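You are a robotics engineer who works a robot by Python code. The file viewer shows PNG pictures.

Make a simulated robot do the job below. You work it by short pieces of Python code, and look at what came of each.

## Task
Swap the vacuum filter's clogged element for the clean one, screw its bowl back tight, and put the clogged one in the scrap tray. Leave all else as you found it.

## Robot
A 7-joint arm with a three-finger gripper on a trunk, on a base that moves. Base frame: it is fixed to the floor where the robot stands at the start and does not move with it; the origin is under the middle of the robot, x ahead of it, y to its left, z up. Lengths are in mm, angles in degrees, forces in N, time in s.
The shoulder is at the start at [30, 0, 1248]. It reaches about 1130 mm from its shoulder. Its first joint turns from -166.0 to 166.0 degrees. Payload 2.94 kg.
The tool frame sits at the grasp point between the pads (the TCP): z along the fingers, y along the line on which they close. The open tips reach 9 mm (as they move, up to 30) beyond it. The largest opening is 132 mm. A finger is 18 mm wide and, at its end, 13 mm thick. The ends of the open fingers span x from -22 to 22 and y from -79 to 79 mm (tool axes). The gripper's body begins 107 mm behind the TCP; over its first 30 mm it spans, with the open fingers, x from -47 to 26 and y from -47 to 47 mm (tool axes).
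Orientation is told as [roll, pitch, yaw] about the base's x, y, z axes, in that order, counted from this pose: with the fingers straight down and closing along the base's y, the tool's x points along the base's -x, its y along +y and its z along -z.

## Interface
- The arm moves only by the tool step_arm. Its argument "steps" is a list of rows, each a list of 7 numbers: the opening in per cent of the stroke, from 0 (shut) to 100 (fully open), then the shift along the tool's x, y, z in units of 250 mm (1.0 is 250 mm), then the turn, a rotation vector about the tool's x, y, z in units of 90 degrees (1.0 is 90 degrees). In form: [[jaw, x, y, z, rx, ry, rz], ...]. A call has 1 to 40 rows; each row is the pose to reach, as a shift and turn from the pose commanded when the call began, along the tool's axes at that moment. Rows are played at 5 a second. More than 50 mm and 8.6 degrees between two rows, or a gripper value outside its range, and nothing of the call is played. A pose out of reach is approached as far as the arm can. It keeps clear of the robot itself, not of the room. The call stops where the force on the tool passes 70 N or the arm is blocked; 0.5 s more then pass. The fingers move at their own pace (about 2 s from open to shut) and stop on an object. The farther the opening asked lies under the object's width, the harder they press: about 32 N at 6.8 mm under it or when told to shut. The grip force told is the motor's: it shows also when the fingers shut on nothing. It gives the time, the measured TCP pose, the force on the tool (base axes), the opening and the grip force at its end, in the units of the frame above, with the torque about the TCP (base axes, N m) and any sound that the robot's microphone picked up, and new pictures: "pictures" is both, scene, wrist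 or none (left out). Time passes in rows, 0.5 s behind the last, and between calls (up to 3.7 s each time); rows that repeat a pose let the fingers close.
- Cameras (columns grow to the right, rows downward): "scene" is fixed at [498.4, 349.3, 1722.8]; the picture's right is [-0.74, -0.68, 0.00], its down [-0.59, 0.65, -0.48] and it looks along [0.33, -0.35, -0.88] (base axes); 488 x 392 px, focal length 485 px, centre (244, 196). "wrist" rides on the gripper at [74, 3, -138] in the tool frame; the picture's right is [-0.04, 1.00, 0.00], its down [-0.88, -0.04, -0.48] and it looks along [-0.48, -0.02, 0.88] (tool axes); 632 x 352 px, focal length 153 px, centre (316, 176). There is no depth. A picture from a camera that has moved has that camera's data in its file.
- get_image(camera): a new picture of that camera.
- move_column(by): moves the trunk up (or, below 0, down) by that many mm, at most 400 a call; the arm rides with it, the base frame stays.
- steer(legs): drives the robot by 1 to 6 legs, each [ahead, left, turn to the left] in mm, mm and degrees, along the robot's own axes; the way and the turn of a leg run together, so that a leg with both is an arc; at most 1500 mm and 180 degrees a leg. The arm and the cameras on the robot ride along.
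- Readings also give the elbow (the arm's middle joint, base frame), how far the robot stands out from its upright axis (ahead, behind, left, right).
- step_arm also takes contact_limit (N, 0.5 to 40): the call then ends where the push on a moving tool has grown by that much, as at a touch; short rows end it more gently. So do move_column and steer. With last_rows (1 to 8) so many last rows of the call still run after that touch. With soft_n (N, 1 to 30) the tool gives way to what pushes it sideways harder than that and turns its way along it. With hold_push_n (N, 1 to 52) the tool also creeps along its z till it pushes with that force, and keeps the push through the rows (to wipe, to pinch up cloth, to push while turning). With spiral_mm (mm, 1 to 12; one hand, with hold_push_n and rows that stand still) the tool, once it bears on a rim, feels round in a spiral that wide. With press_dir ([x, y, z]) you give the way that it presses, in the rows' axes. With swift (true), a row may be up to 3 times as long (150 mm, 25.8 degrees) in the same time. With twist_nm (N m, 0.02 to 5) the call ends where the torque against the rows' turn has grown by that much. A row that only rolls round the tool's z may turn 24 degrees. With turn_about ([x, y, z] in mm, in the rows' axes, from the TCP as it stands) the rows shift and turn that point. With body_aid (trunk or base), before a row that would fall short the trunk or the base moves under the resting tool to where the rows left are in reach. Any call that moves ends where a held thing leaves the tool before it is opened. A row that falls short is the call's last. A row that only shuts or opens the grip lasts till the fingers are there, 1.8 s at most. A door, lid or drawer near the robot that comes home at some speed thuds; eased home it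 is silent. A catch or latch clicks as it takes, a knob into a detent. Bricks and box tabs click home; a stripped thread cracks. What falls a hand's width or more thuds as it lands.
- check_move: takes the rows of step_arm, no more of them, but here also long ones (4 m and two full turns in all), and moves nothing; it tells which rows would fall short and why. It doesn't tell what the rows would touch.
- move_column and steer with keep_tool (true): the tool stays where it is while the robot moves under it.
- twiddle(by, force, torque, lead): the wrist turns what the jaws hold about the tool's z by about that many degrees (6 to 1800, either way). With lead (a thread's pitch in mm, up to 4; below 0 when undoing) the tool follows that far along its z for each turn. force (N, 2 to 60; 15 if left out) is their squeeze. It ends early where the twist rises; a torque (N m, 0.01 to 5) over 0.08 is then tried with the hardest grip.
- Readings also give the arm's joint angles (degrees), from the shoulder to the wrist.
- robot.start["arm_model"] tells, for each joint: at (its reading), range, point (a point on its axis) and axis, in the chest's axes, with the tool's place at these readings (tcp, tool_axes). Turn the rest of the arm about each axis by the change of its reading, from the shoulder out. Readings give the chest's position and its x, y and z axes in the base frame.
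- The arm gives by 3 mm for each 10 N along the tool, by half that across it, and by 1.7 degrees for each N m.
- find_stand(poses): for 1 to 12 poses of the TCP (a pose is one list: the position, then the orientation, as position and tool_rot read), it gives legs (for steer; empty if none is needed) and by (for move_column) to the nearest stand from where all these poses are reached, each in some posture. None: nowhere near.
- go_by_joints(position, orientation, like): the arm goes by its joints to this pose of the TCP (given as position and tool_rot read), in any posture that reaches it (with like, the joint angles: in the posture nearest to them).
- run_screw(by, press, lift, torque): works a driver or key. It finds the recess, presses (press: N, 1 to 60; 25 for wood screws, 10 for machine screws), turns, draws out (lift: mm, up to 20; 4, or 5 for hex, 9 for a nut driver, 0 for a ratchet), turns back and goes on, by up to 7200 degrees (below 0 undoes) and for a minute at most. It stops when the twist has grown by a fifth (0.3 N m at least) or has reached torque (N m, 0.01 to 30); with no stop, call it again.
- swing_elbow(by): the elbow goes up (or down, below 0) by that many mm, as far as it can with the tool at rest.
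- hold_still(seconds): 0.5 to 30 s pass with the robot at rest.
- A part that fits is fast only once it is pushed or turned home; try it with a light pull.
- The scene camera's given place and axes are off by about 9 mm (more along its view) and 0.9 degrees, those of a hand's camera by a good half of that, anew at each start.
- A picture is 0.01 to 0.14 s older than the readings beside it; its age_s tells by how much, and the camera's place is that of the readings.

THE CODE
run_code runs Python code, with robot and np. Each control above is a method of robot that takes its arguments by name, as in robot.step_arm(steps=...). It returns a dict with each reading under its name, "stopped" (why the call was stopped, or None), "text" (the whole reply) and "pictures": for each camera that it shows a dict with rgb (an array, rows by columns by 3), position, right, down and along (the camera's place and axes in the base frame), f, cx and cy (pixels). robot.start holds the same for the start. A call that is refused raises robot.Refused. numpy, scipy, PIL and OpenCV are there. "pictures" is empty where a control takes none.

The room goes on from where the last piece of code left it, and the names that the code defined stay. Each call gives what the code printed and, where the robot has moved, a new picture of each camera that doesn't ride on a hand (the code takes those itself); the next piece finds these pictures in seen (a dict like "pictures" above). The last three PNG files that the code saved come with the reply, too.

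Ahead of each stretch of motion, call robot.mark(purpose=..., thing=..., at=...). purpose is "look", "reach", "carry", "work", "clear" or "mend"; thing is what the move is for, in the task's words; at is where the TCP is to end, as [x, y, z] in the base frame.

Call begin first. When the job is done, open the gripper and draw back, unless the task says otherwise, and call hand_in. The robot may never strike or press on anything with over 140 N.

Request:
begin()

```text
The code runs in /workdir/runs/start0.
time_s: 0.0
position: [576.8, -257.0, 1151.5]
tool_rot: [0.0, 0.1, 0.0]
wrist_force: [-0.8, 1.0, 0.3]
moment: [0.01, -0.03, -0.01]
grip_width: 131.7
gripper_force: 0.0
joint angles: [25.4, 18.6, 16.2, 89.3, 0.1, 55.7, -25.4]
elbow: [238.5, -97.2, 1618.1]
trunk travel left (down, up): [-311.0, 229.0]
robot x, y, heading: [0.1, 0.7, 0.1]
stands out: [640.0, 270.0, 270.0, 346.0]
chest position: [4.7, -2.1, 1246.1]
chest axes: [[1.0, 0.0, -0.0045], [0.0, 1.0, 0.001], [0.0045, -0.001, 1.0]]
at 0 s; pictures: scene
```

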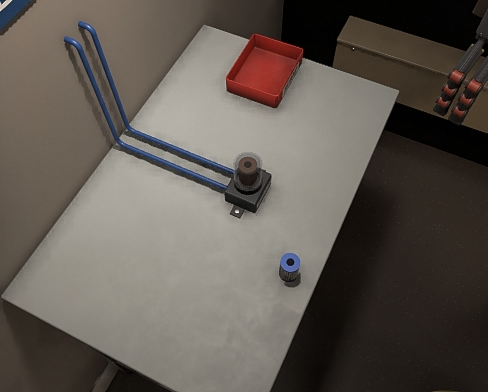

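```python
from PIL import Image
import cv2
print(robot.start.keys())
for k,v in robot.start.items():
    if k not in('pictures',): print(k, v)
s=robot.get_image(camera='scene'); w=robot.get_image(camera='wrist')
print(s['text']); print(w['text'])
S=s['pictures']['scene']; W=w['pictures']['wrist']
for P in (S,W): print({k:v for k,v in P.items() if k!='rgb'})
def save(P,name,sc=2,box=None):
    im=Image.fromarray(np.asarray(P['rgb']).astype(np.uint8))
    if box: im=im.crop(box)
    im=im.resize((int(im.width*sc),int(im.height*sc)),Image.BICUBIC); im.save(name)
save(S,'s.png',3); save(W,'w.png',2.5); save(S,'s2.png',8,(200,135,320,295))
```

```text
dict_keys(['stopped', 'text', 'time_s', 'position', 'tool_rot', 'wrist_force', 'moment', 'grip_width', 'gripper_force', 'joint angles', 'elbow', 'trunk travel left (down, up)', 'robot x, y, heading', 'stands out', 'chest position', 'chest axes', 'pictures', 'arm_model'])
stopped None
text time_s: 0.0
position: [576.8, -257.0, 1151.5]
tool_rot: [0.0, 0.1, 0.0]
wrist_force: [-0.8, 1.0, 0.3]
moment: [0.01, -0.03, -0.01]
grip_width: 131.7
gripper_force: 0.0
joint angles: [25.4, 18.6, 16.2, 89.3, 0.1, 55.7, -25.4]
elbow: [238.5, -97.2, 1618.1]
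trunk travel left (down, up): [-311.0, 229.0]
robot x, y, heading: [0.1, 0.7, 0.1]
stands out: [640.0, 270.0, 270.0, 346.0]
chest position: [4.7, -2.1, 1246.1]
chest axes: [[1.0, 0.0, -0.0045], [0.0, 1.0, 0.001], [0.0045, -0.001, 1.0]]
time_s 0.0
position [576.8, -257.0, 1151.5]
tool_rot [0.0, 0.1, 0.0]
wrist_force [-0.8, 1.0, 0.3]
moment [0.01, -0.03, -0.01]
grip_width 131.7
gripper_force 0.0
joint angles [25.4, 18.6, 16.2, 89.3, 0.1, 55.7, -25.4]
elbow [238.5, -97.2, 1618.1]
trunk travel left (down, up) [-311.0, 229.0]
robot x, y, heading [0.1, 0.7, 0.1]
stands out [640.0, 270.0, 270.0, 346.0]
chest position [4.7, -2.1, 1246.1]
chest axes [[1.0, 0.0, -0.0045], [0.0, 1.0, 0.001], [0.0045, -0.001, 1.0]]
arm_model {'at': [25.36, 18.61, 16.19, 89.28, 0.09, 55.74, -25.41], 'range': [[-164.0, 164.0], [-84.0, 118.0], [-26.0, 95.0], [2.0, 147.0], [-164.0, 164.0], [-115.0, 115.0], [-172.0, 172.0]], 'point': [[25.1, 1.0, -176.8], [24.3, 1.2, 1.2], [87.9, -29.2, 213.4], [233.3, -98.3, 374.0], [353.4, -155.2, 335.0], [564.2, -254.9, 178.8], [564.7, -255.0, 108.8]], 'axis': [[0.0045, -0.001, -1.0], [0.4283, 0.9036, 0.0011], [0.4283, 0.9036, 0.0011], [0.4283, 0.9036, 0.0011], [0.751, -0.3553, -0.5566], [0.4291, 0.9032, 0.0024], [0.008, -0.0011, -1.0]], 'slides': [False, False, False, False, False, False, False], 'tcp': [566.3, -255.2, -89.2], 'tool_axes': [[-1.0, 0.0001, -0.008], [0.0001, 1.0, -0.0011], [0.008, -0.0011, -1.0]]}
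taken
taken
{'position': array([ 498.4,  349.3, 1722.8]), 'right': array([-0.7369, -0.676 ,  0.    ]), 'down': array([-0.5925,  0.6459, -0.4815]), 'along': array([ 0.3254, -0.3548, -0.8765]), 'f': 484.9, 'cx': 244.0, 'cy': 196.0, 'age_s': 0.021}
{'position': array([ 503.5, -254.1, 1289.1]), 'right': array([0.043 , 0.9991, 0.0018]), 'down': array([ 0.8785, -0.0387,  0.4762]), 'along': array([ 0.4758, -0.019 , -0.8793]), 'f': 153.2, 'cx': 316.0, 'cy': 176.0, 'age_s': 0.037}
at 0 s; pictures: s.png, w.png, s2.png
```

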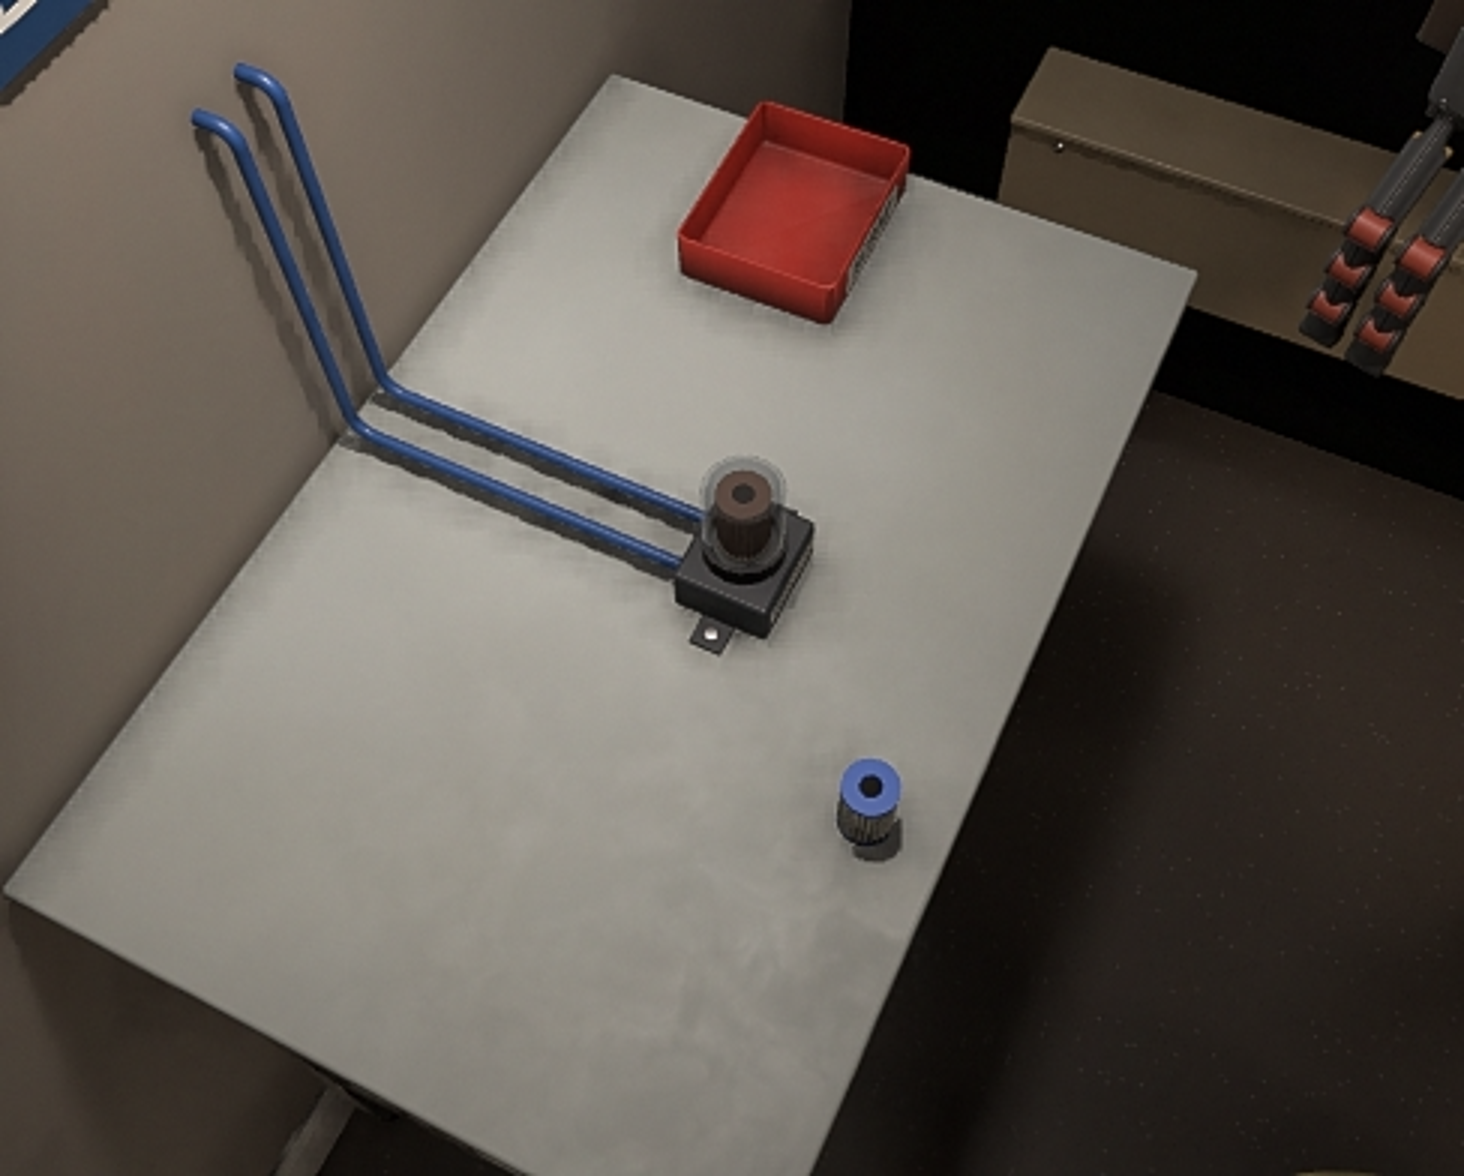

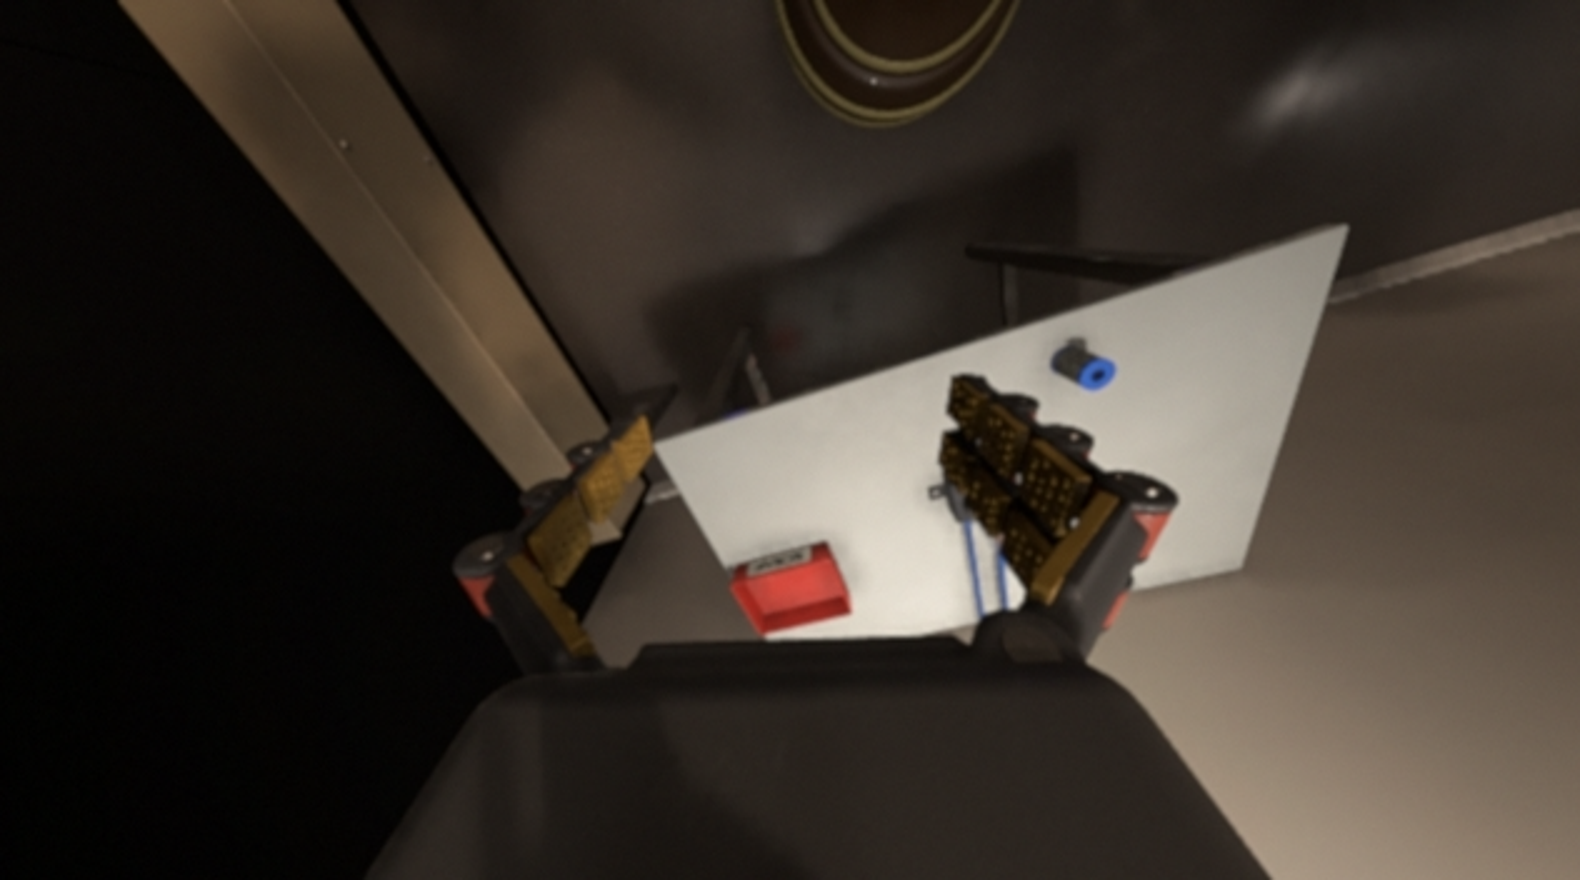

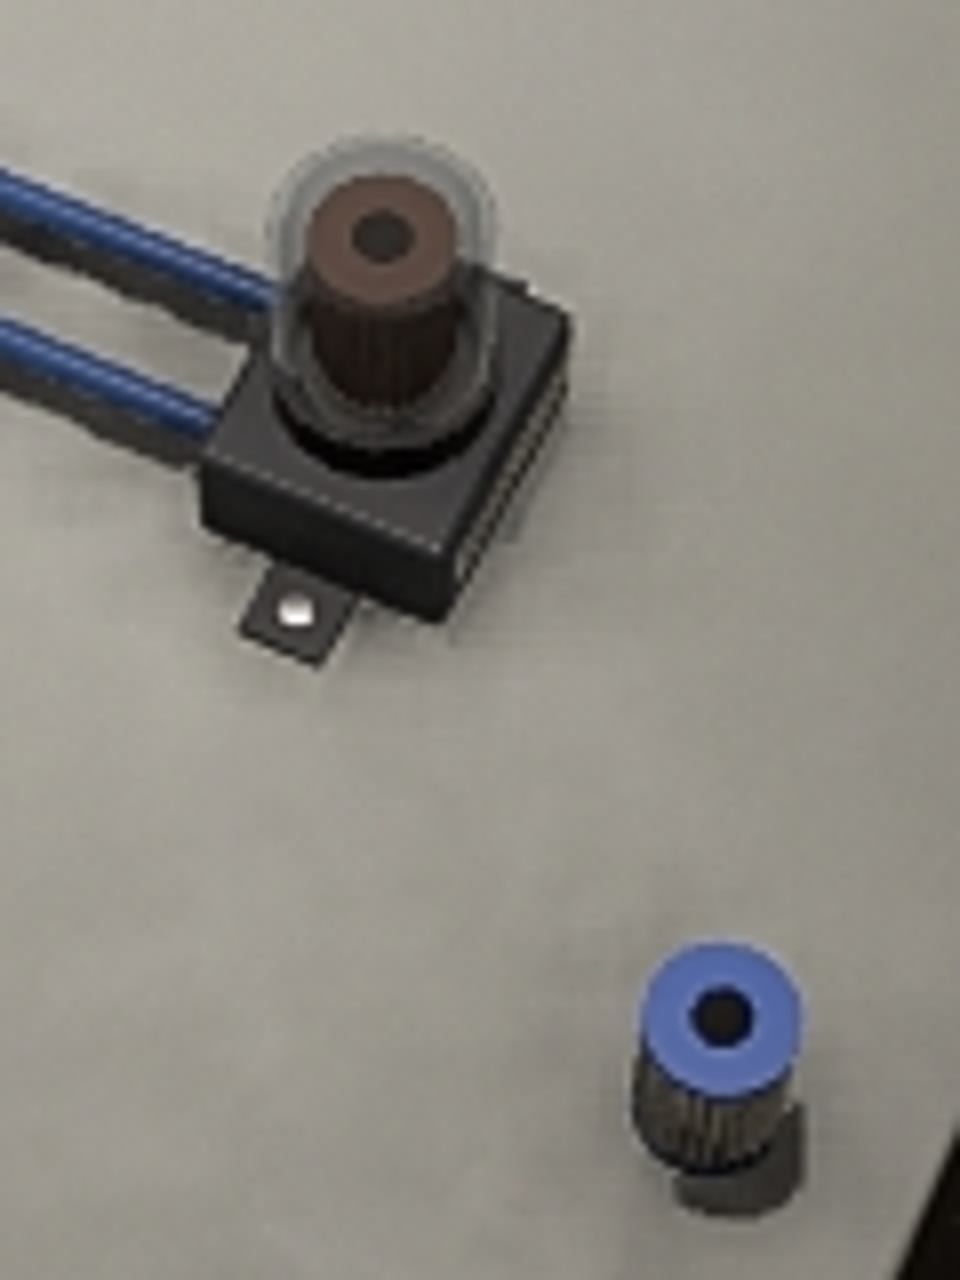

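```python
def ray(P,u,v):
    d=np.array(P['along'])+np.array(P['right'])*(u-P['cx'])/P['f']+np.array(P['down'])*(v-P['cy'])/P['f']
    return np.array(P['position'],float), d/np.linalg.norm(d)
def tri(obs):
    A=np.zeros((3,3));b=np.zeros(3);R=[]
    for P,u,v in obs:
        o,d=ray(P,u,v);M=np.eye(3)-np.outer(d,d);A+=M;b+=M@o;R.append((o,M))
    x=np.linalg.solve(A,b)
    return x.round(1),[round(float(np.linalg.norm(M@(x-o))),1) for o,M in R]
def onz(P,u,v,z):
    o,d=ray(P,u,v);return o+d*(z-o[2])/d[2]
def proj(P,X):
    d=np.asarray(X,float)-np.array(P['position']);z=d@np.array(P['along'])
    return np.stack([P['cx']+P['f']*(d@np.array(P['right']))/z,P['cy']+P['f']*(d@np.array(P['down']))/z],-1)
print('blue top',tri([(S,290.1,262.25),(W,438.8,149.2)]))
print('corner',tri([(S,1197/3,270/3),(W,654/2.5,446/2.5)]))
print('corner',tri([(S,4/3,888/3),(W,1243/2.5,568/2.5)]))
print('tray rim',tri([(S,836/3,288/3),(W,829/2.5,546/2.5)]))
print('tray rim',tri([(S,679/3,233/3),(W,850/2.5,613/2.5)]))
print('tray rim',tri([(S,909/3,146/3),(W,731/2.5,582/2.5)]))
print('tray rim',tri([(S,762/3,101/3),(W,765/2.5,635/2.5)]))
save(W,'w2.png',7,(280,120,470,270))
save(S,'s2.png',10,(215,25,315,115))
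```

```text
blue top (array([648.3,  62.1, 903.7]), [1.7, 1.7])
corner (array([ 738.5, -438.8,  865. ]), [4.3, 4.3])
corner (array([1010.3,  454.4,  847. ]), [1.3, 1.3])
tray rim (array([ 912.2, -219.3,  883.7]), [12.7, 12.7])
tray rim (array([1040.3, -183.1,  888.5]), [4.2, 4.2])
tray rim (array([ 966.4, -365.9,  888.6]), [7.6, 7.6])
tray rim (array([1081.9, -321.9,  894.6]), [5.5, 5.5])
at 0 s; pictures: w2.png, s2.png
```

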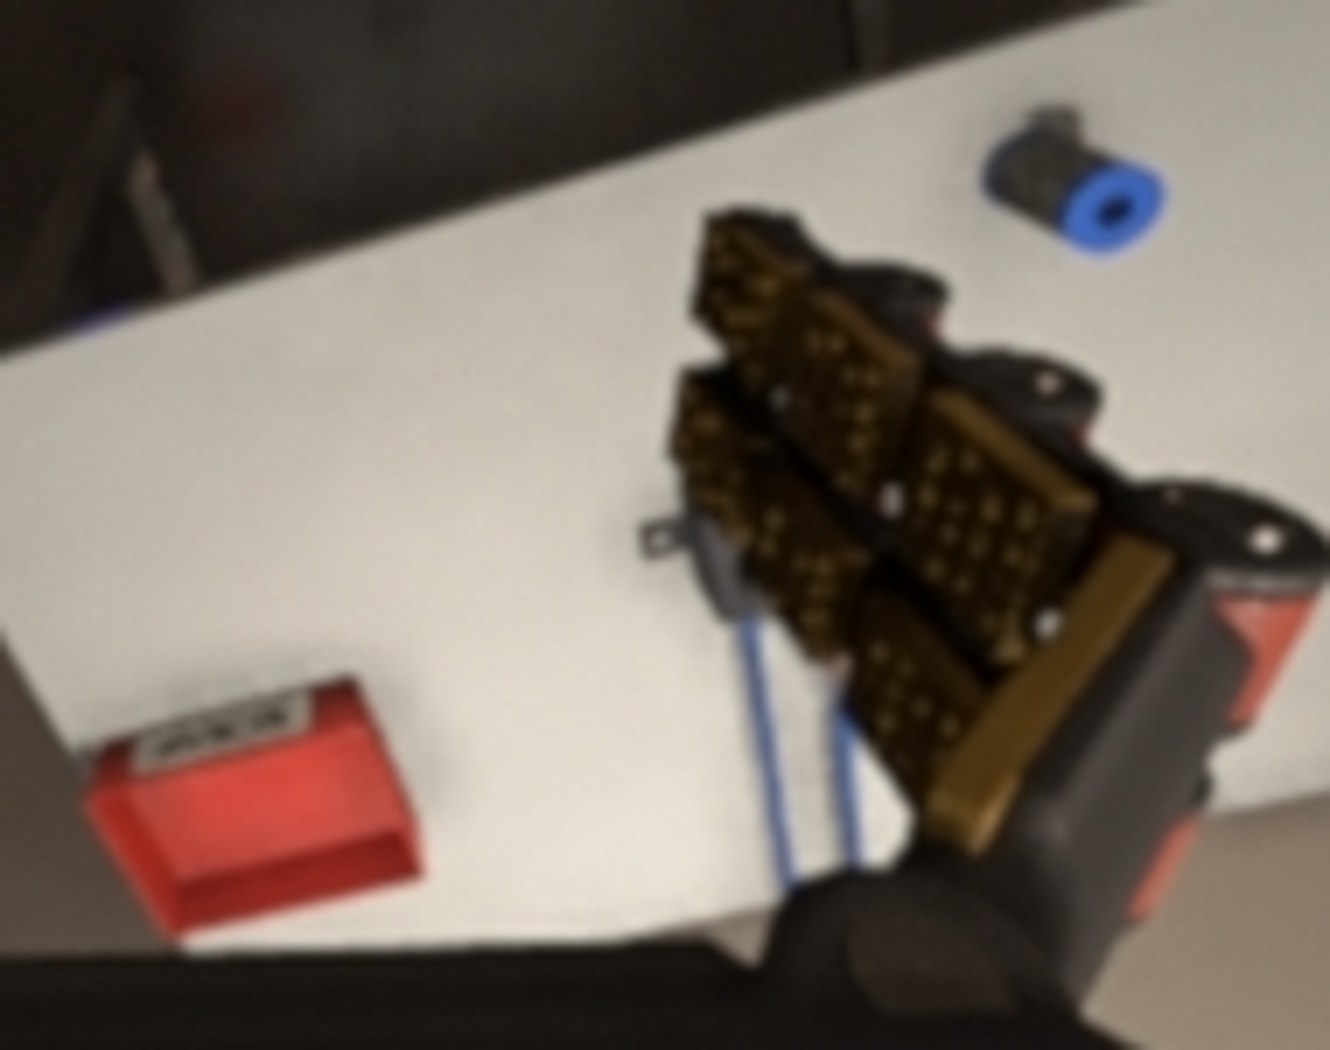

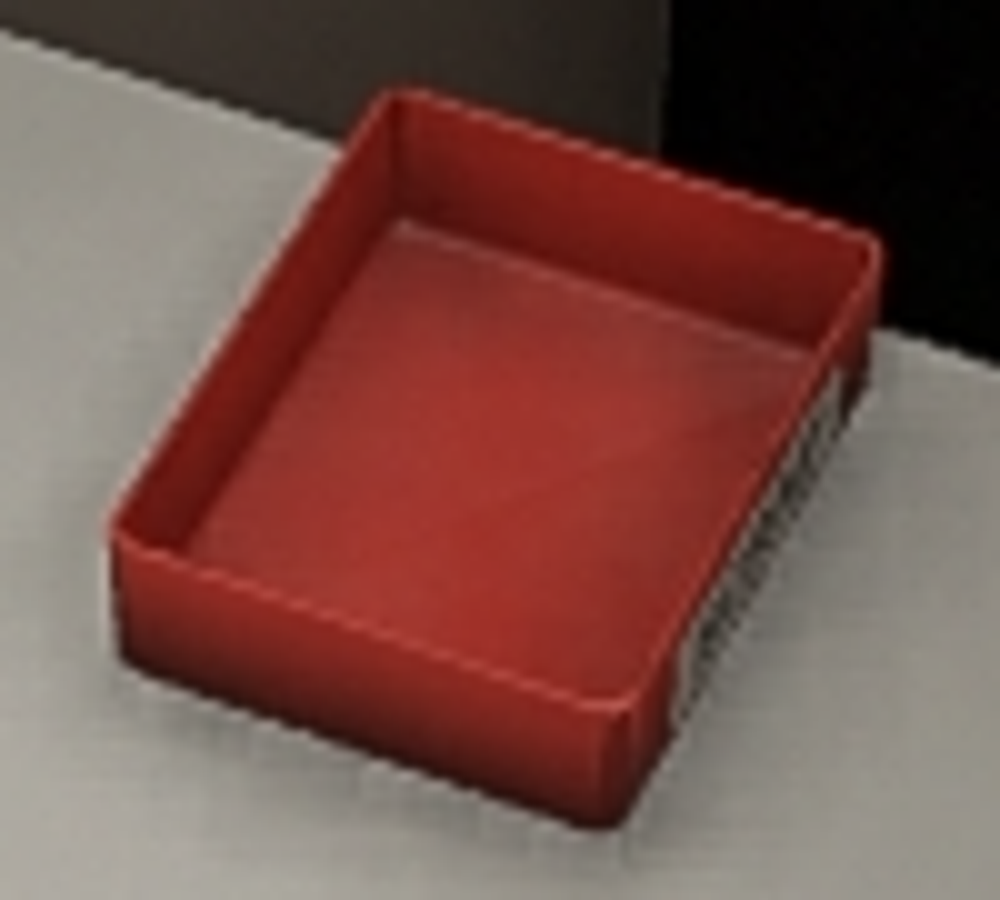

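```python
c=lambda x,y:(200+x/8,135+y/8)
zt=845
for n,p in dict(blockbot1=(443,622),blockbot2=(203,523),bolt=(296,610)).items(): print(n,onz(S,*c(*p),zt))
b1=onz(S,*c(443,622),zt)
for h in (20,30,40): print(h,(proj(S,b1+[0,0,h])-[200,135])*8)
for n,p in dict(t1=(444,558),t2=(200,455),t3=(570,315)).items(): print(n,onz(S,*c(*p),zt+35))
for z in (930,950,970,990): print(z,onz(S,*c(383,237),z), np.linalg.norm(onz(S,*c(268,237),z)-onz(S,*c(497,237),z)),np.linalg.norm(onz(S,*c(308,237),z)-onz(S,*c(458,237),z)))
print('blue d',np.linalg.norm(onz(S,*c(640,1018),903)-onz(S,*c(803,1018),903)))
print(onz(W,280+659/7,120+538/7,zt))
for p in [(612,75),(1197,270),(4,888),(810,1175),(530,1175)]: print(onz(S,p[0]/3,p[1]/3,zt))
for yaw in (0,20):
  r=robot.find_stand(poses=[[790,40,950,0,0,yaw],[790,40,1080,0,0,yaw],[648,62,890,0,0,yaw],[1000,-270,900,0,0,yaw],[1000,-270,1000,0,0,yaw]])
  print(r['text'])
```

```text
blockbot1 [781.10854623   6.93366784 845.        ]
blockbot2 [845.55451996  27.4091256  845.        ]
bolt [810.87606066  29.61364213 845.        ]
20 [444.87525388 586.01801412]
30 [445.72627233 567.38960645]
40 [446.59303082 548.41665654]
t1 [781.39845801   7.32281758 880.        ]
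t2 [845.52165974  26.82063065 880.        ]
t3 [804.37313611 -66.26568946 880.        ]
930 [834.00518595 -27.70730593 930.        ] 55.36336115783918 36.26421036539681
950 [825.53885937 -18.19652627 950.        ] 53.96670724366576 35.34937155698624
970 [817.07253278  -8.6857466  970.        ] 52.570053329492126 34.43453274857559
990 [8.08606206e+02 8.25033064e-01 9.90000000e+02] 51.17339941531853 33.51969394016499
blue d 36.55698186983608
[837.32930032 -60.41684814 845.        ]
[1237.62233164 -305.06073355  845.        ]
[ 748.07736951 -461.16339269  845.        ]
[1012.94463895  454.28419471  845.        ]
[536.76709757 242.39172491 845.        ]
[653.04107067 349.05640915 845.        ]
legs: [[300.0, -150.0, 0.0]]
by: 0.0
legs: [[300.0, -150.0, 0.0]]
by: 0.0
at 0 s; pictures: scene
```

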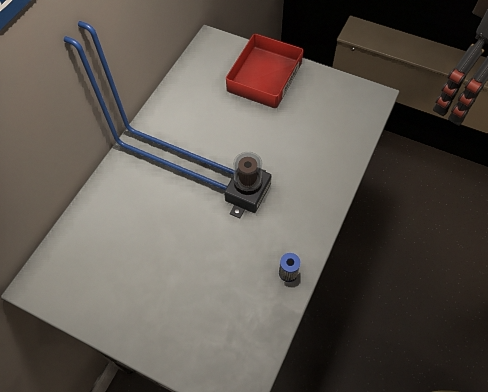

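```python
from scipy.spatial.transform import Rotation as Rot
R0=np.diag([-1.,1,-1])
def Rof(rpy): return Rot.from_euler('xyz',rpy,degrees=True).as_matrix()@R0
def test_stand(bx,by,h,poses):
    Rz=Rot.from_euler('z',-h,degrees=True).as_matrix()
    pp=[list(Rz@(np.array(p[:3],float)-[bx,by,0]))+[0,0,p[3]-h] for p in poses]
    return robot.find_stand(poses=[[float(x) for x in p] for p in pp])['text']
poses=[[825,-20,930,25],[825,-20,1060,25],[648,62,885,25],[648,62,1000,25],[990,-268,890,0],[990,-268,1010,0],[780,-150,890,25]]
for st in [(215,-80,25),(200,-120,25),(180,-70,25),(150,-60,25)]: print(st,test_stand(*st,poses))
# brown box at right
print(tri([(S,1060/3,147/3),(W,343/2.5,144/2.5)]), onz(S,1050/3,48/3,0),onz(S,1165/3,392/3,0),onz(S,1460/3,497/3,0), onz(W,360/2.5,0,0), onz(W,600/2.5,400/2.5,0))
```

```text
(215, -80, 25) legs: [[75.0, -75.0, 0.0]]
by: 0.0
(200, -120, 25) legs: [[75.0, -75.0, 0.0]]
by: 0.0
(180, -70, 25) legs: [[150.0, -75.0, 0.0]]
by: 0.0
(150, -60, 25) legs: [[150.0, -75.0, 0.0]]
by: 0.0
(array([ 578.2,  125.2, 1593.5]), [71.9, 71.9]) [ 1447.13858245 -1483.56367106     0.        ] [  892.9768295  -1015.65500857     0.        ] [  485.54601077 -1143.74876711     0.        ] [  -21.49246493 -1243.4436777      0.        ] [1006.31508702 -961.90680865    0.        ]
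at 0 s; pictures: scene
```

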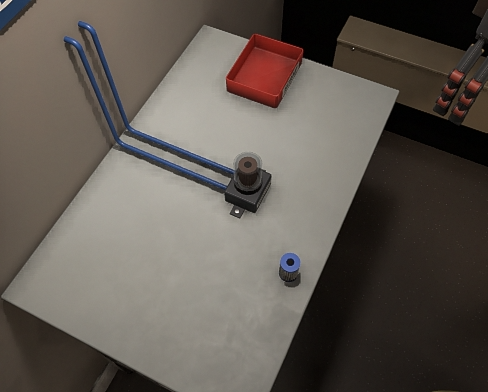

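```python
p0=np.array(robot.start['position']);Rs=Rof(robot.start['tool_rot'])
def row_to(p,R,p0,Rs,jaw):
    return [float(jaw)]+[float(x) for x in Rs.T@(np.array(p,float)-p0)/250]+[float(x) for x in Rot.from_matrix(Rs.T@R).as_rotvec(degrees=True)/90]
for d in (700,750,780,810,840,870):
  for z in (890,1010):
    a=np.radians(-38)
    p=[d*np.cos(a),d*np.sin(a),z]
    t=robot.check_move(steps=[row_to(p,Rof([0,0,-25]),p0,Rs,100)])['text']
    print(d,z,t.replace('\n',' ')[:260],'|',robot.find_stand(poses=[[float(x) for x in p]+[0,0,-25]])['text'].replace('\n',' '))
for d in (350,400,450):
    p=[d,0,885]
    print(d,robot.check_move(steps=[row_to(p,Rof([0,0,0]),p0,Rs,100)])['text'][:200])
```

```text
700 890 every row is in reach | legs: [] by: 0.0
700 1010 every row is in reach | legs: [] by: 0.0
750 890 every row is in reach | legs: [[75.0, 0.0, 0.0]] by: 0.0
750 1010 every row is in reach | legs: [[0.0, -75.0, 0.0]] by: 0.0
780 890 every row is in reach | legs: [[75.0, -75.0, 0.0]] by: 0.0
780 1010 every row is in reach | legs: [[75.0, -75.0, 0.0]] by: 0.0
810 890 every row is in reach | legs: [[75.0, -75.0, 0.0]] by: 0.0
810 1010 every row is in reach | legs: [[75.0, -75.0, 0.0]] by: 0.0
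840 890 every row is in reach | legs: [[75.0, -150.0, 0.0]] by: 0.0
840 1010 every row is in reach | legs: [[150.0, -75.0, 0.0]] by: 0.0
870 890 every row is in reach | legs: [[150.0, -75.0, 0.0]] by: 0.0
870 1010 every row is in reach | legs: [[150.0, -75.0, 0.0]] by: 0.0
350 every row is in reach
400 every row is in reach
450 every row is in reach
at 0 s; pictures: scene
```

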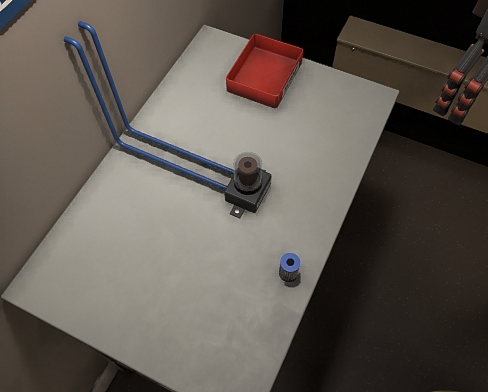

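```python
robot.mark(purpose='reach',thing="vacuum filter's bowl",at=[835,-75,1151])
r=robot.steer(legs=[[179,-145,26]])
print(r['text'])
S1=r['pictures']['scene']; print({k:v for k,v in S1.items() if k!='rgb'})
def avg(cam,n=6):
    Ps=[robot.get_image(camera=cam)['pictures'][cam] for _ in range(n)]
    P=dict(Ps[-1]);P['rgb']=np.mean([np.asarray(p['rgb'],float) for p in Ps],0);return P
W1=avg('wrist',1)
print({k:v for k,v in W1.items() if k!='rgb'})
save(W1,'w.png',2.5); save(S1,'s.png',3)
```

```text
time_s: 2.6
position: [838.3, -78.6, 1150.1]
tool_rot: [0.1, 0.2, 26.0]
wrist_force: [0.1, -0.1, 0.0]
moment: [0.06, 0.01, 0.0]
grip_width: 131.7
gripper_force: 0.1
joint angles: [25.4, 18.7, 16.2, 89.2, 0.1, 55.9, -25.4]
elbow: [467.5, -82.9, 1619.5]
trunk travel left (down, up): [-311.0, 229.0]
robot x, y, heading: [205.6, -104.7, 26.1]
stands out: [641.0, 272.0, 270.0, 346.0]
chest position: [212.7, -99.8, 1246.5]
chest axes: [[0.899, 0.438, -0.0051], [-0.438, 0.899, 0.0012], [0.0051, 0.0011, 1.0]]
{'position': array([ 498.4,  349.3, 1722.8]), 'right': array([-0.7369, -0.676 ,  0.    ]), 'down': array([-0.5925,  0.6459, -0.4815]), 'along': array([ 0.3254, -0.3548, -0.8765]), 'f': 484.9, 'cx': 244.0, 'cy': 196.0, 'age_s': 0.052}
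{'position': array([ 770.2, -109. , 1287.6]), 'right': array([-0.3976,  0.9175,  0.0024]), 'down': array([0.8095, 0.3496, 0.4717]), 'along': array([ 0.432 ,  0.1895, -0.8817]), 'f': 153.2, 'cx': 316.0, 'cy': 176.0, 'age_s': 0.034}
at 3 s; pictures: scene, w.png, s.png
```

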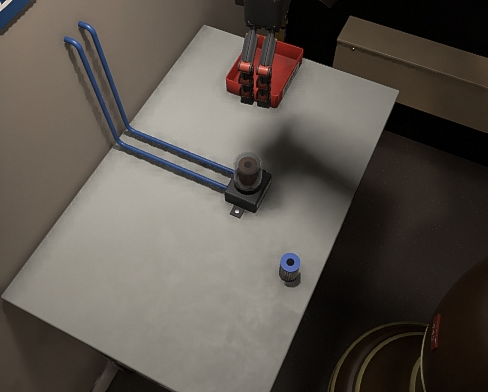

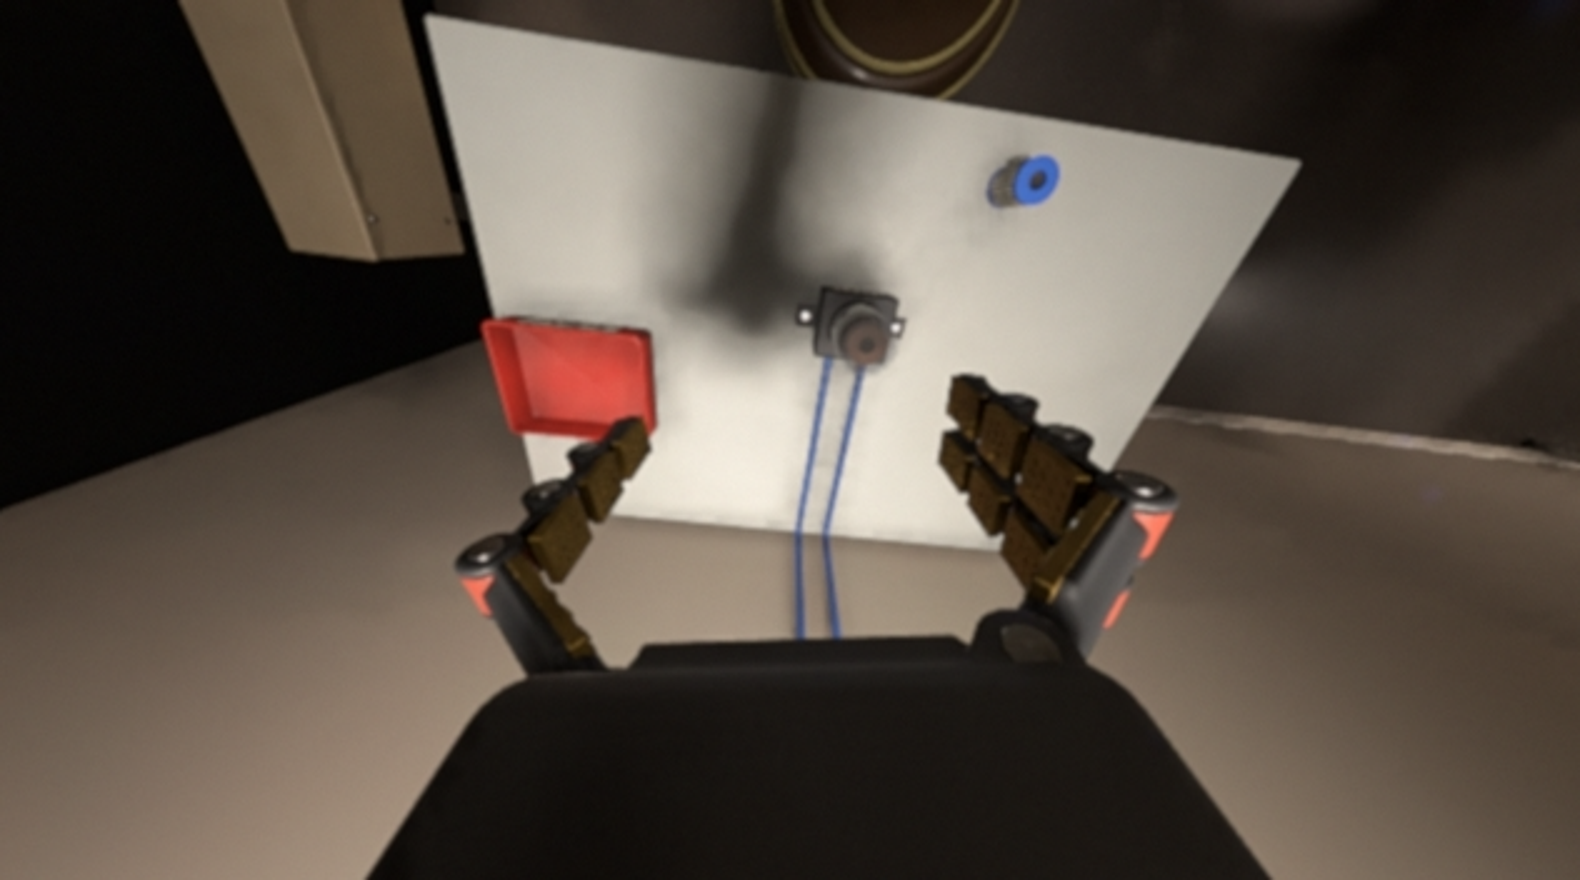

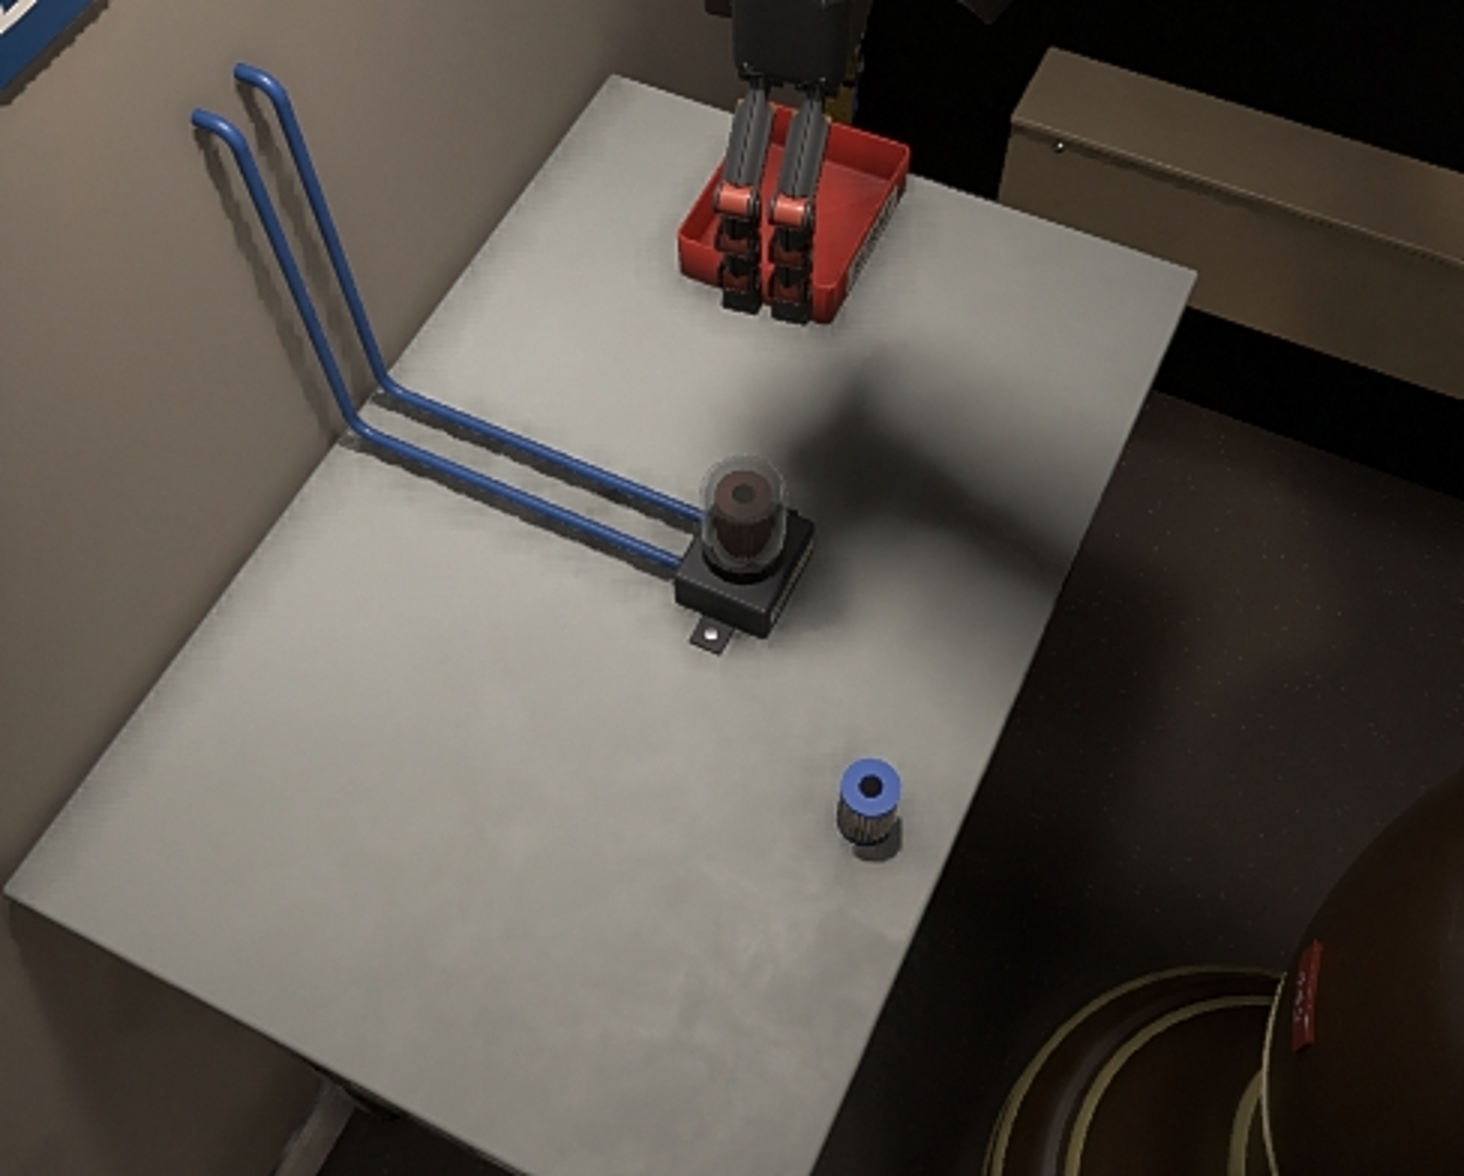

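```python
r1=r
save(W1,'a.png',10,(305,50,435,160))
print('elem top',tri([(S,*c(383,237)),(W1,867/2.5,344/2.5)]))
print('bolt',tri([(S,*c(296,610)),(W1,897/2.5,327/2.5)]))
print('bolt2',tri([(W,280+659/7,120+538/7),(W1,805/2.5,316/2.5)]))
print('blue',tri([(S,290.1,262.25),(W1,1037/2.5,180/2.5)]),tri([(W,280+1114/7,120+209/7),(W1,1037/2.5,180/2.5)]))
print('corner',tri([(W,654/2.5,446/2.5),(W1,425/2.5,14/2.5)]),tri([(S,1197/3,270/3),(W1,425/2.5,14/2.5)]))
print('corner',tri([(W,1349/2.5,225/2.5),(W1,1302/2.5,161/2.5)]))
save(W1,'b.png',7,(220,130,430,230))
```

```text
elem top (array([820.5, -14.3, 958.8]), [1.3, 1.3])
bolt (array([805.1,  34.9, 859.9]), [0.5, 0.5])
bolt2 (array([836. , -61.2, 846.8]), [0.0, 0.0])
blue (array([650.5,  63.2, 906.3]), [1.1, 1.1]) (array([649.6,  66.4, 900.4]), [0.0, 0.0])
corner (array([ 742.4, -442.7,  849.8]), [0.1, 0.1]) (array([ 742. , -433.1,  869.3]), [4.4, 4.4])
corner (array([521.2, 310.7, 846.5]), [0.3, 0.3])
at 3 s; pictures: a.png, b.png
```

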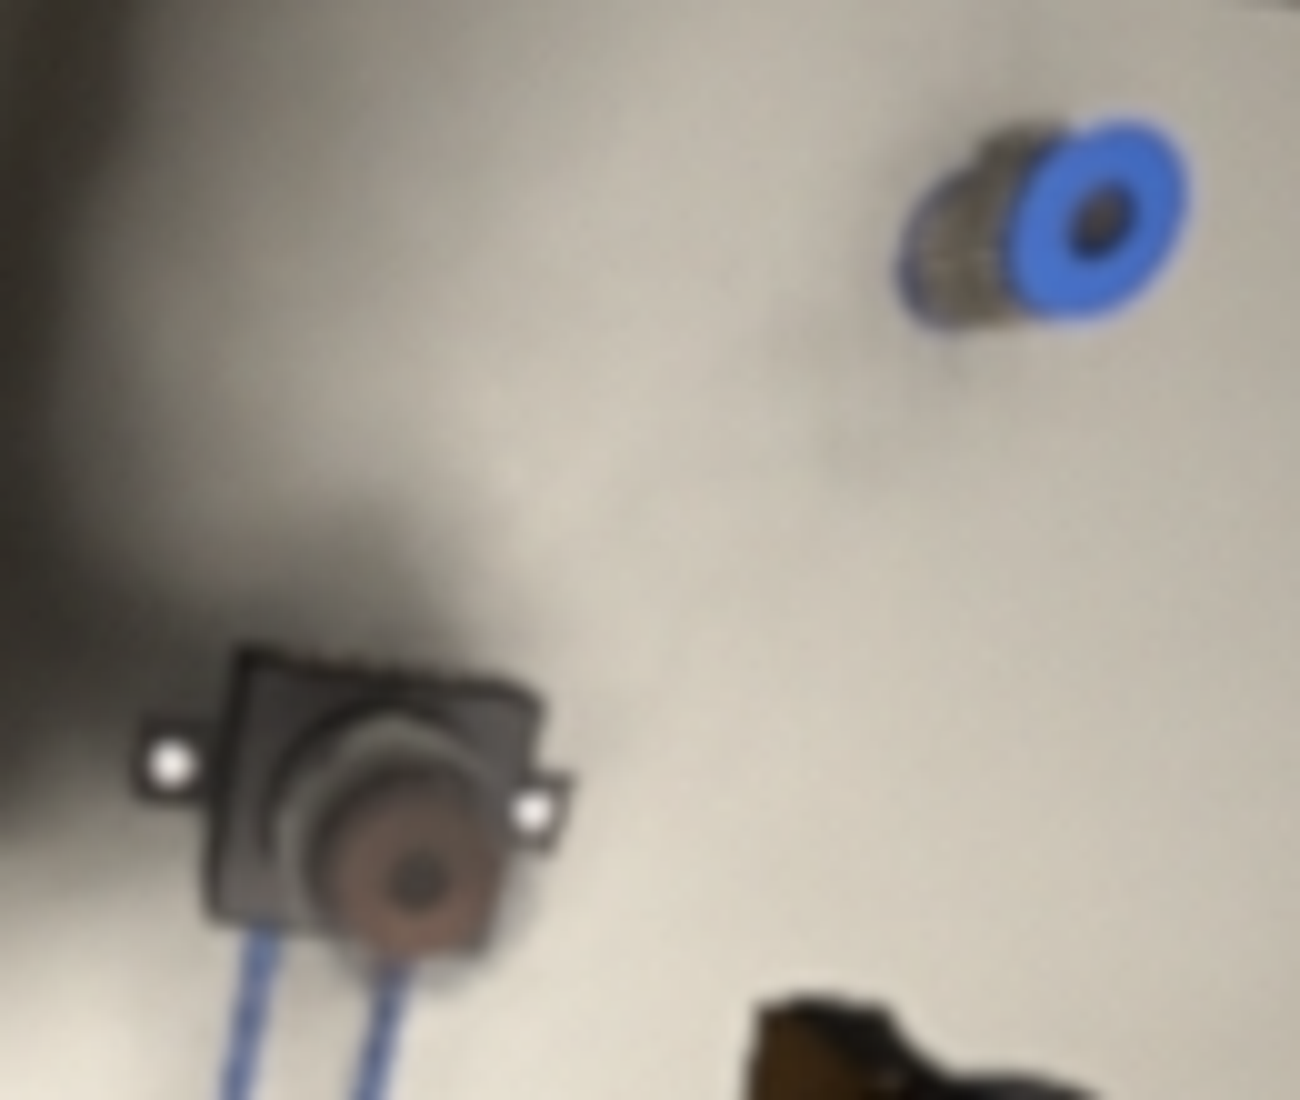

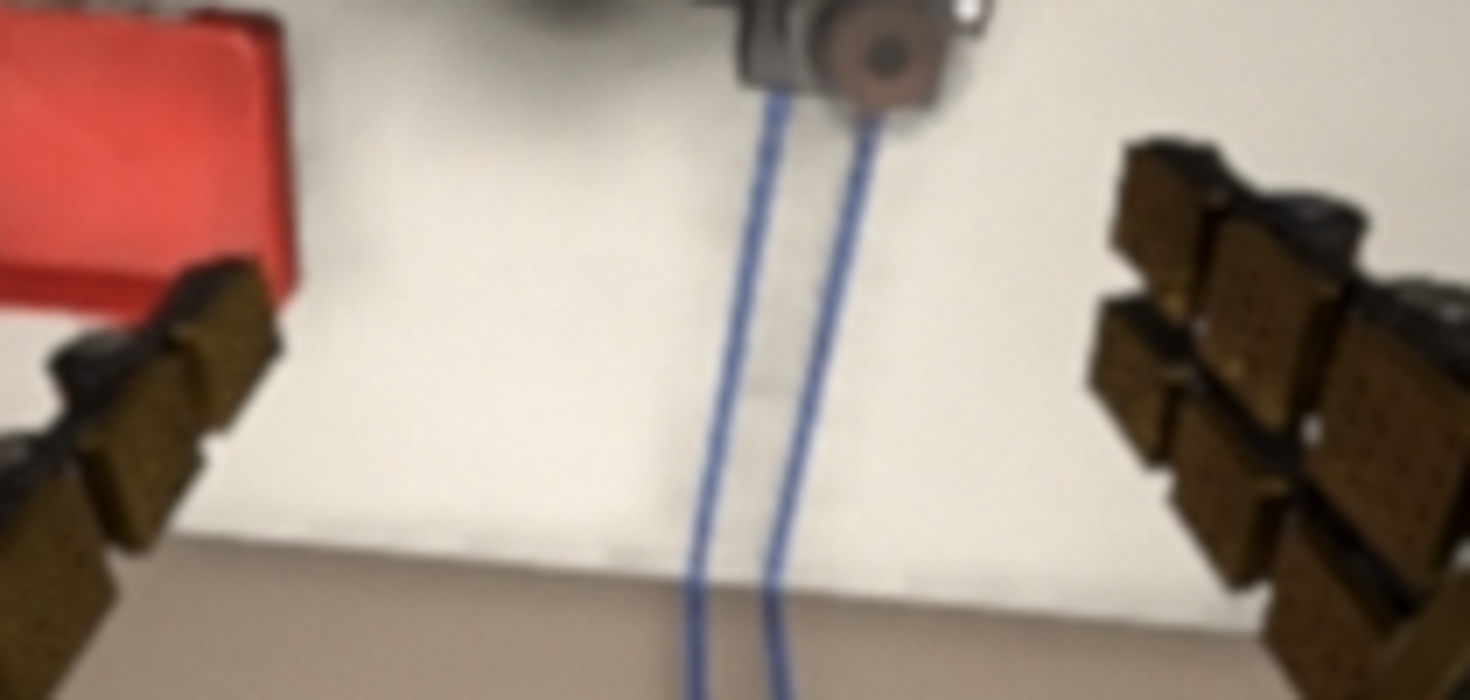

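```python
last=r1
def pose(r=None):
    r=r or last
    return np.array(r['position'],float),Rof(r['tool_rot'])
p,R=pose()
for X in [(22,66,9),(4,66,9),(-4,66,9),(-22,66,9),(9,-66,9),(-9,-66,9)]:
    print(X,((proj(W1,p+R@np.array(X))-[220,130])*7).round(0))
def brief(r):
    print('t',r['time_s'],'pos',r['position'],'rot',r['tool_rot'],'F',r['wrist_force'],'M',r['moment'],'grip',r['grip_width'],r['gripper_force'],'q',r['joint angles'],'stopped',r['stopped'])
    known=('time_s','position','tool_rot','wrist_force','moment','grip_width','gripper_force','joint angles','elbow','trunk travel','robot x','stands out','chest')
    for l in r['text'].split('\n'):
        if not l.startswith(known): print('   ',l)
JAW=100
def plan(way,yaw=None,jaw=None,v=40,w=7.5,hold=0,blend=30,Rt=None,jaw_span=(0,1),rot_span=(0,1)):
    """smooth path through waypoints (base frame); v = peak mm per row"""
    p0,Rs=pose()
    pts=[p0]+[np.array(x,float) for x in way]
    dense=[pts[0]]
    for i in range(1,len(pts)-1):
        a,b,cc=pts[i-1],pts[i],pts[i+1]
        la,lb=np.linalg.norm(b-a),np.linalg.norm(cc-b);d=min(blend,la/2,lb/2)
        A=b+(a-b)/la*d;B=b+(cc-b)/lb*d
        for t in np.linspace(0,1,12): dense.append((1-t)**2*A+2*t*(1-t)*b+t*t*B)
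    dense.append(pts[-1]);dense=np.array(dense)
    sd=np.r_[0,np.cumsum(np.linalg.norm(np.diff(dense,axis=0),axis=1))];L=max(sd[-1],1e-6)
    if Rt is None: Rt=Rs if yaw is None else Rof([0,0,yaw])
    rv=Rot.from_matrix(Rs.T@Rt).as_rotvec(degrees=True)
    j1=JAW if jaw is None else jaw
    def prof(t,a=.25):
        k=1/(1-a)
        return np.where(t<a,k*t*t/(2*a),np.where(t>1-a,1-k*(1-t)**2/(2*a),k*(t-a/2)))
    for n in range(1,41):
        u=prof(np.arange(0,n+1)/n)
        P=np.stack([np.interp(u*L,sd,dense[:,k]) for k in range(3)],1)
        ur=np.clip((u-rot_span[0])/(rot_span[1]-rot_span[0]),0,1)
        if np.linalg.norm(np.diff(P,axis=0),axis=1).max()<=v and np.diff(ur).max()*np.linalg.norm(rv)<=w: break
    uj=np.clip((u-jaw_span[0])/max(jaw_span[1]-jaw_span[0],1e-6),0,1)
    rows=[[float(JAW+(j1-JAW)*uj[i])]+[float(x) for x in Rs.T@(P[i]-p0)/250]+[float(x) for x in rv*ur[i]/90] for i in range(1,n+1)]
    return rows+[rows[-1]]*hold
def run(rows,**kw):
    global last,JAW
    r=robot.step_arm(steps=rows,**kw);last=r;JAW=rows[-1][0];brief(r);return r
robot.mark(purpose='reach',thing="vacuum filter's bowl",at=[821,-12,1015])
r2=run(plan([[821,-12,1015]],yaw=-45,jaw=62,w=8.4))
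W2=avg('wrist',1);S2=avg('scene',1)
save(W2,'w.png',2.5);save(W2,'a.png',8,(250,95,390,215))
```

```text
(22, 66, 9) [1132.  144.]
(4, 66, 9) [1113.  259.]
(-4, 66, 9) [1105.  306.]
(-22, 66, 9) [1089.  404.]
(9, -66, 9) [234. 264.]
(-9, -66, 9) [262. 367.]
t 6.1 pos [818.6, -12.4, 1019.3] rot [-0.1, 0.2, -45.0] F [-0.2, 0.2, -0.8] M [-0.02, -0.01, 0.01] grip 83.2 0.1 q [18.8, 23.7, 23.4, 91.9, 0.1, 40.8, 52.1] stopped None
    joints allow a turn about the tool's z of: [120.0, -220.0]
at 6 s; pictures: scene, w.png, a.png
```

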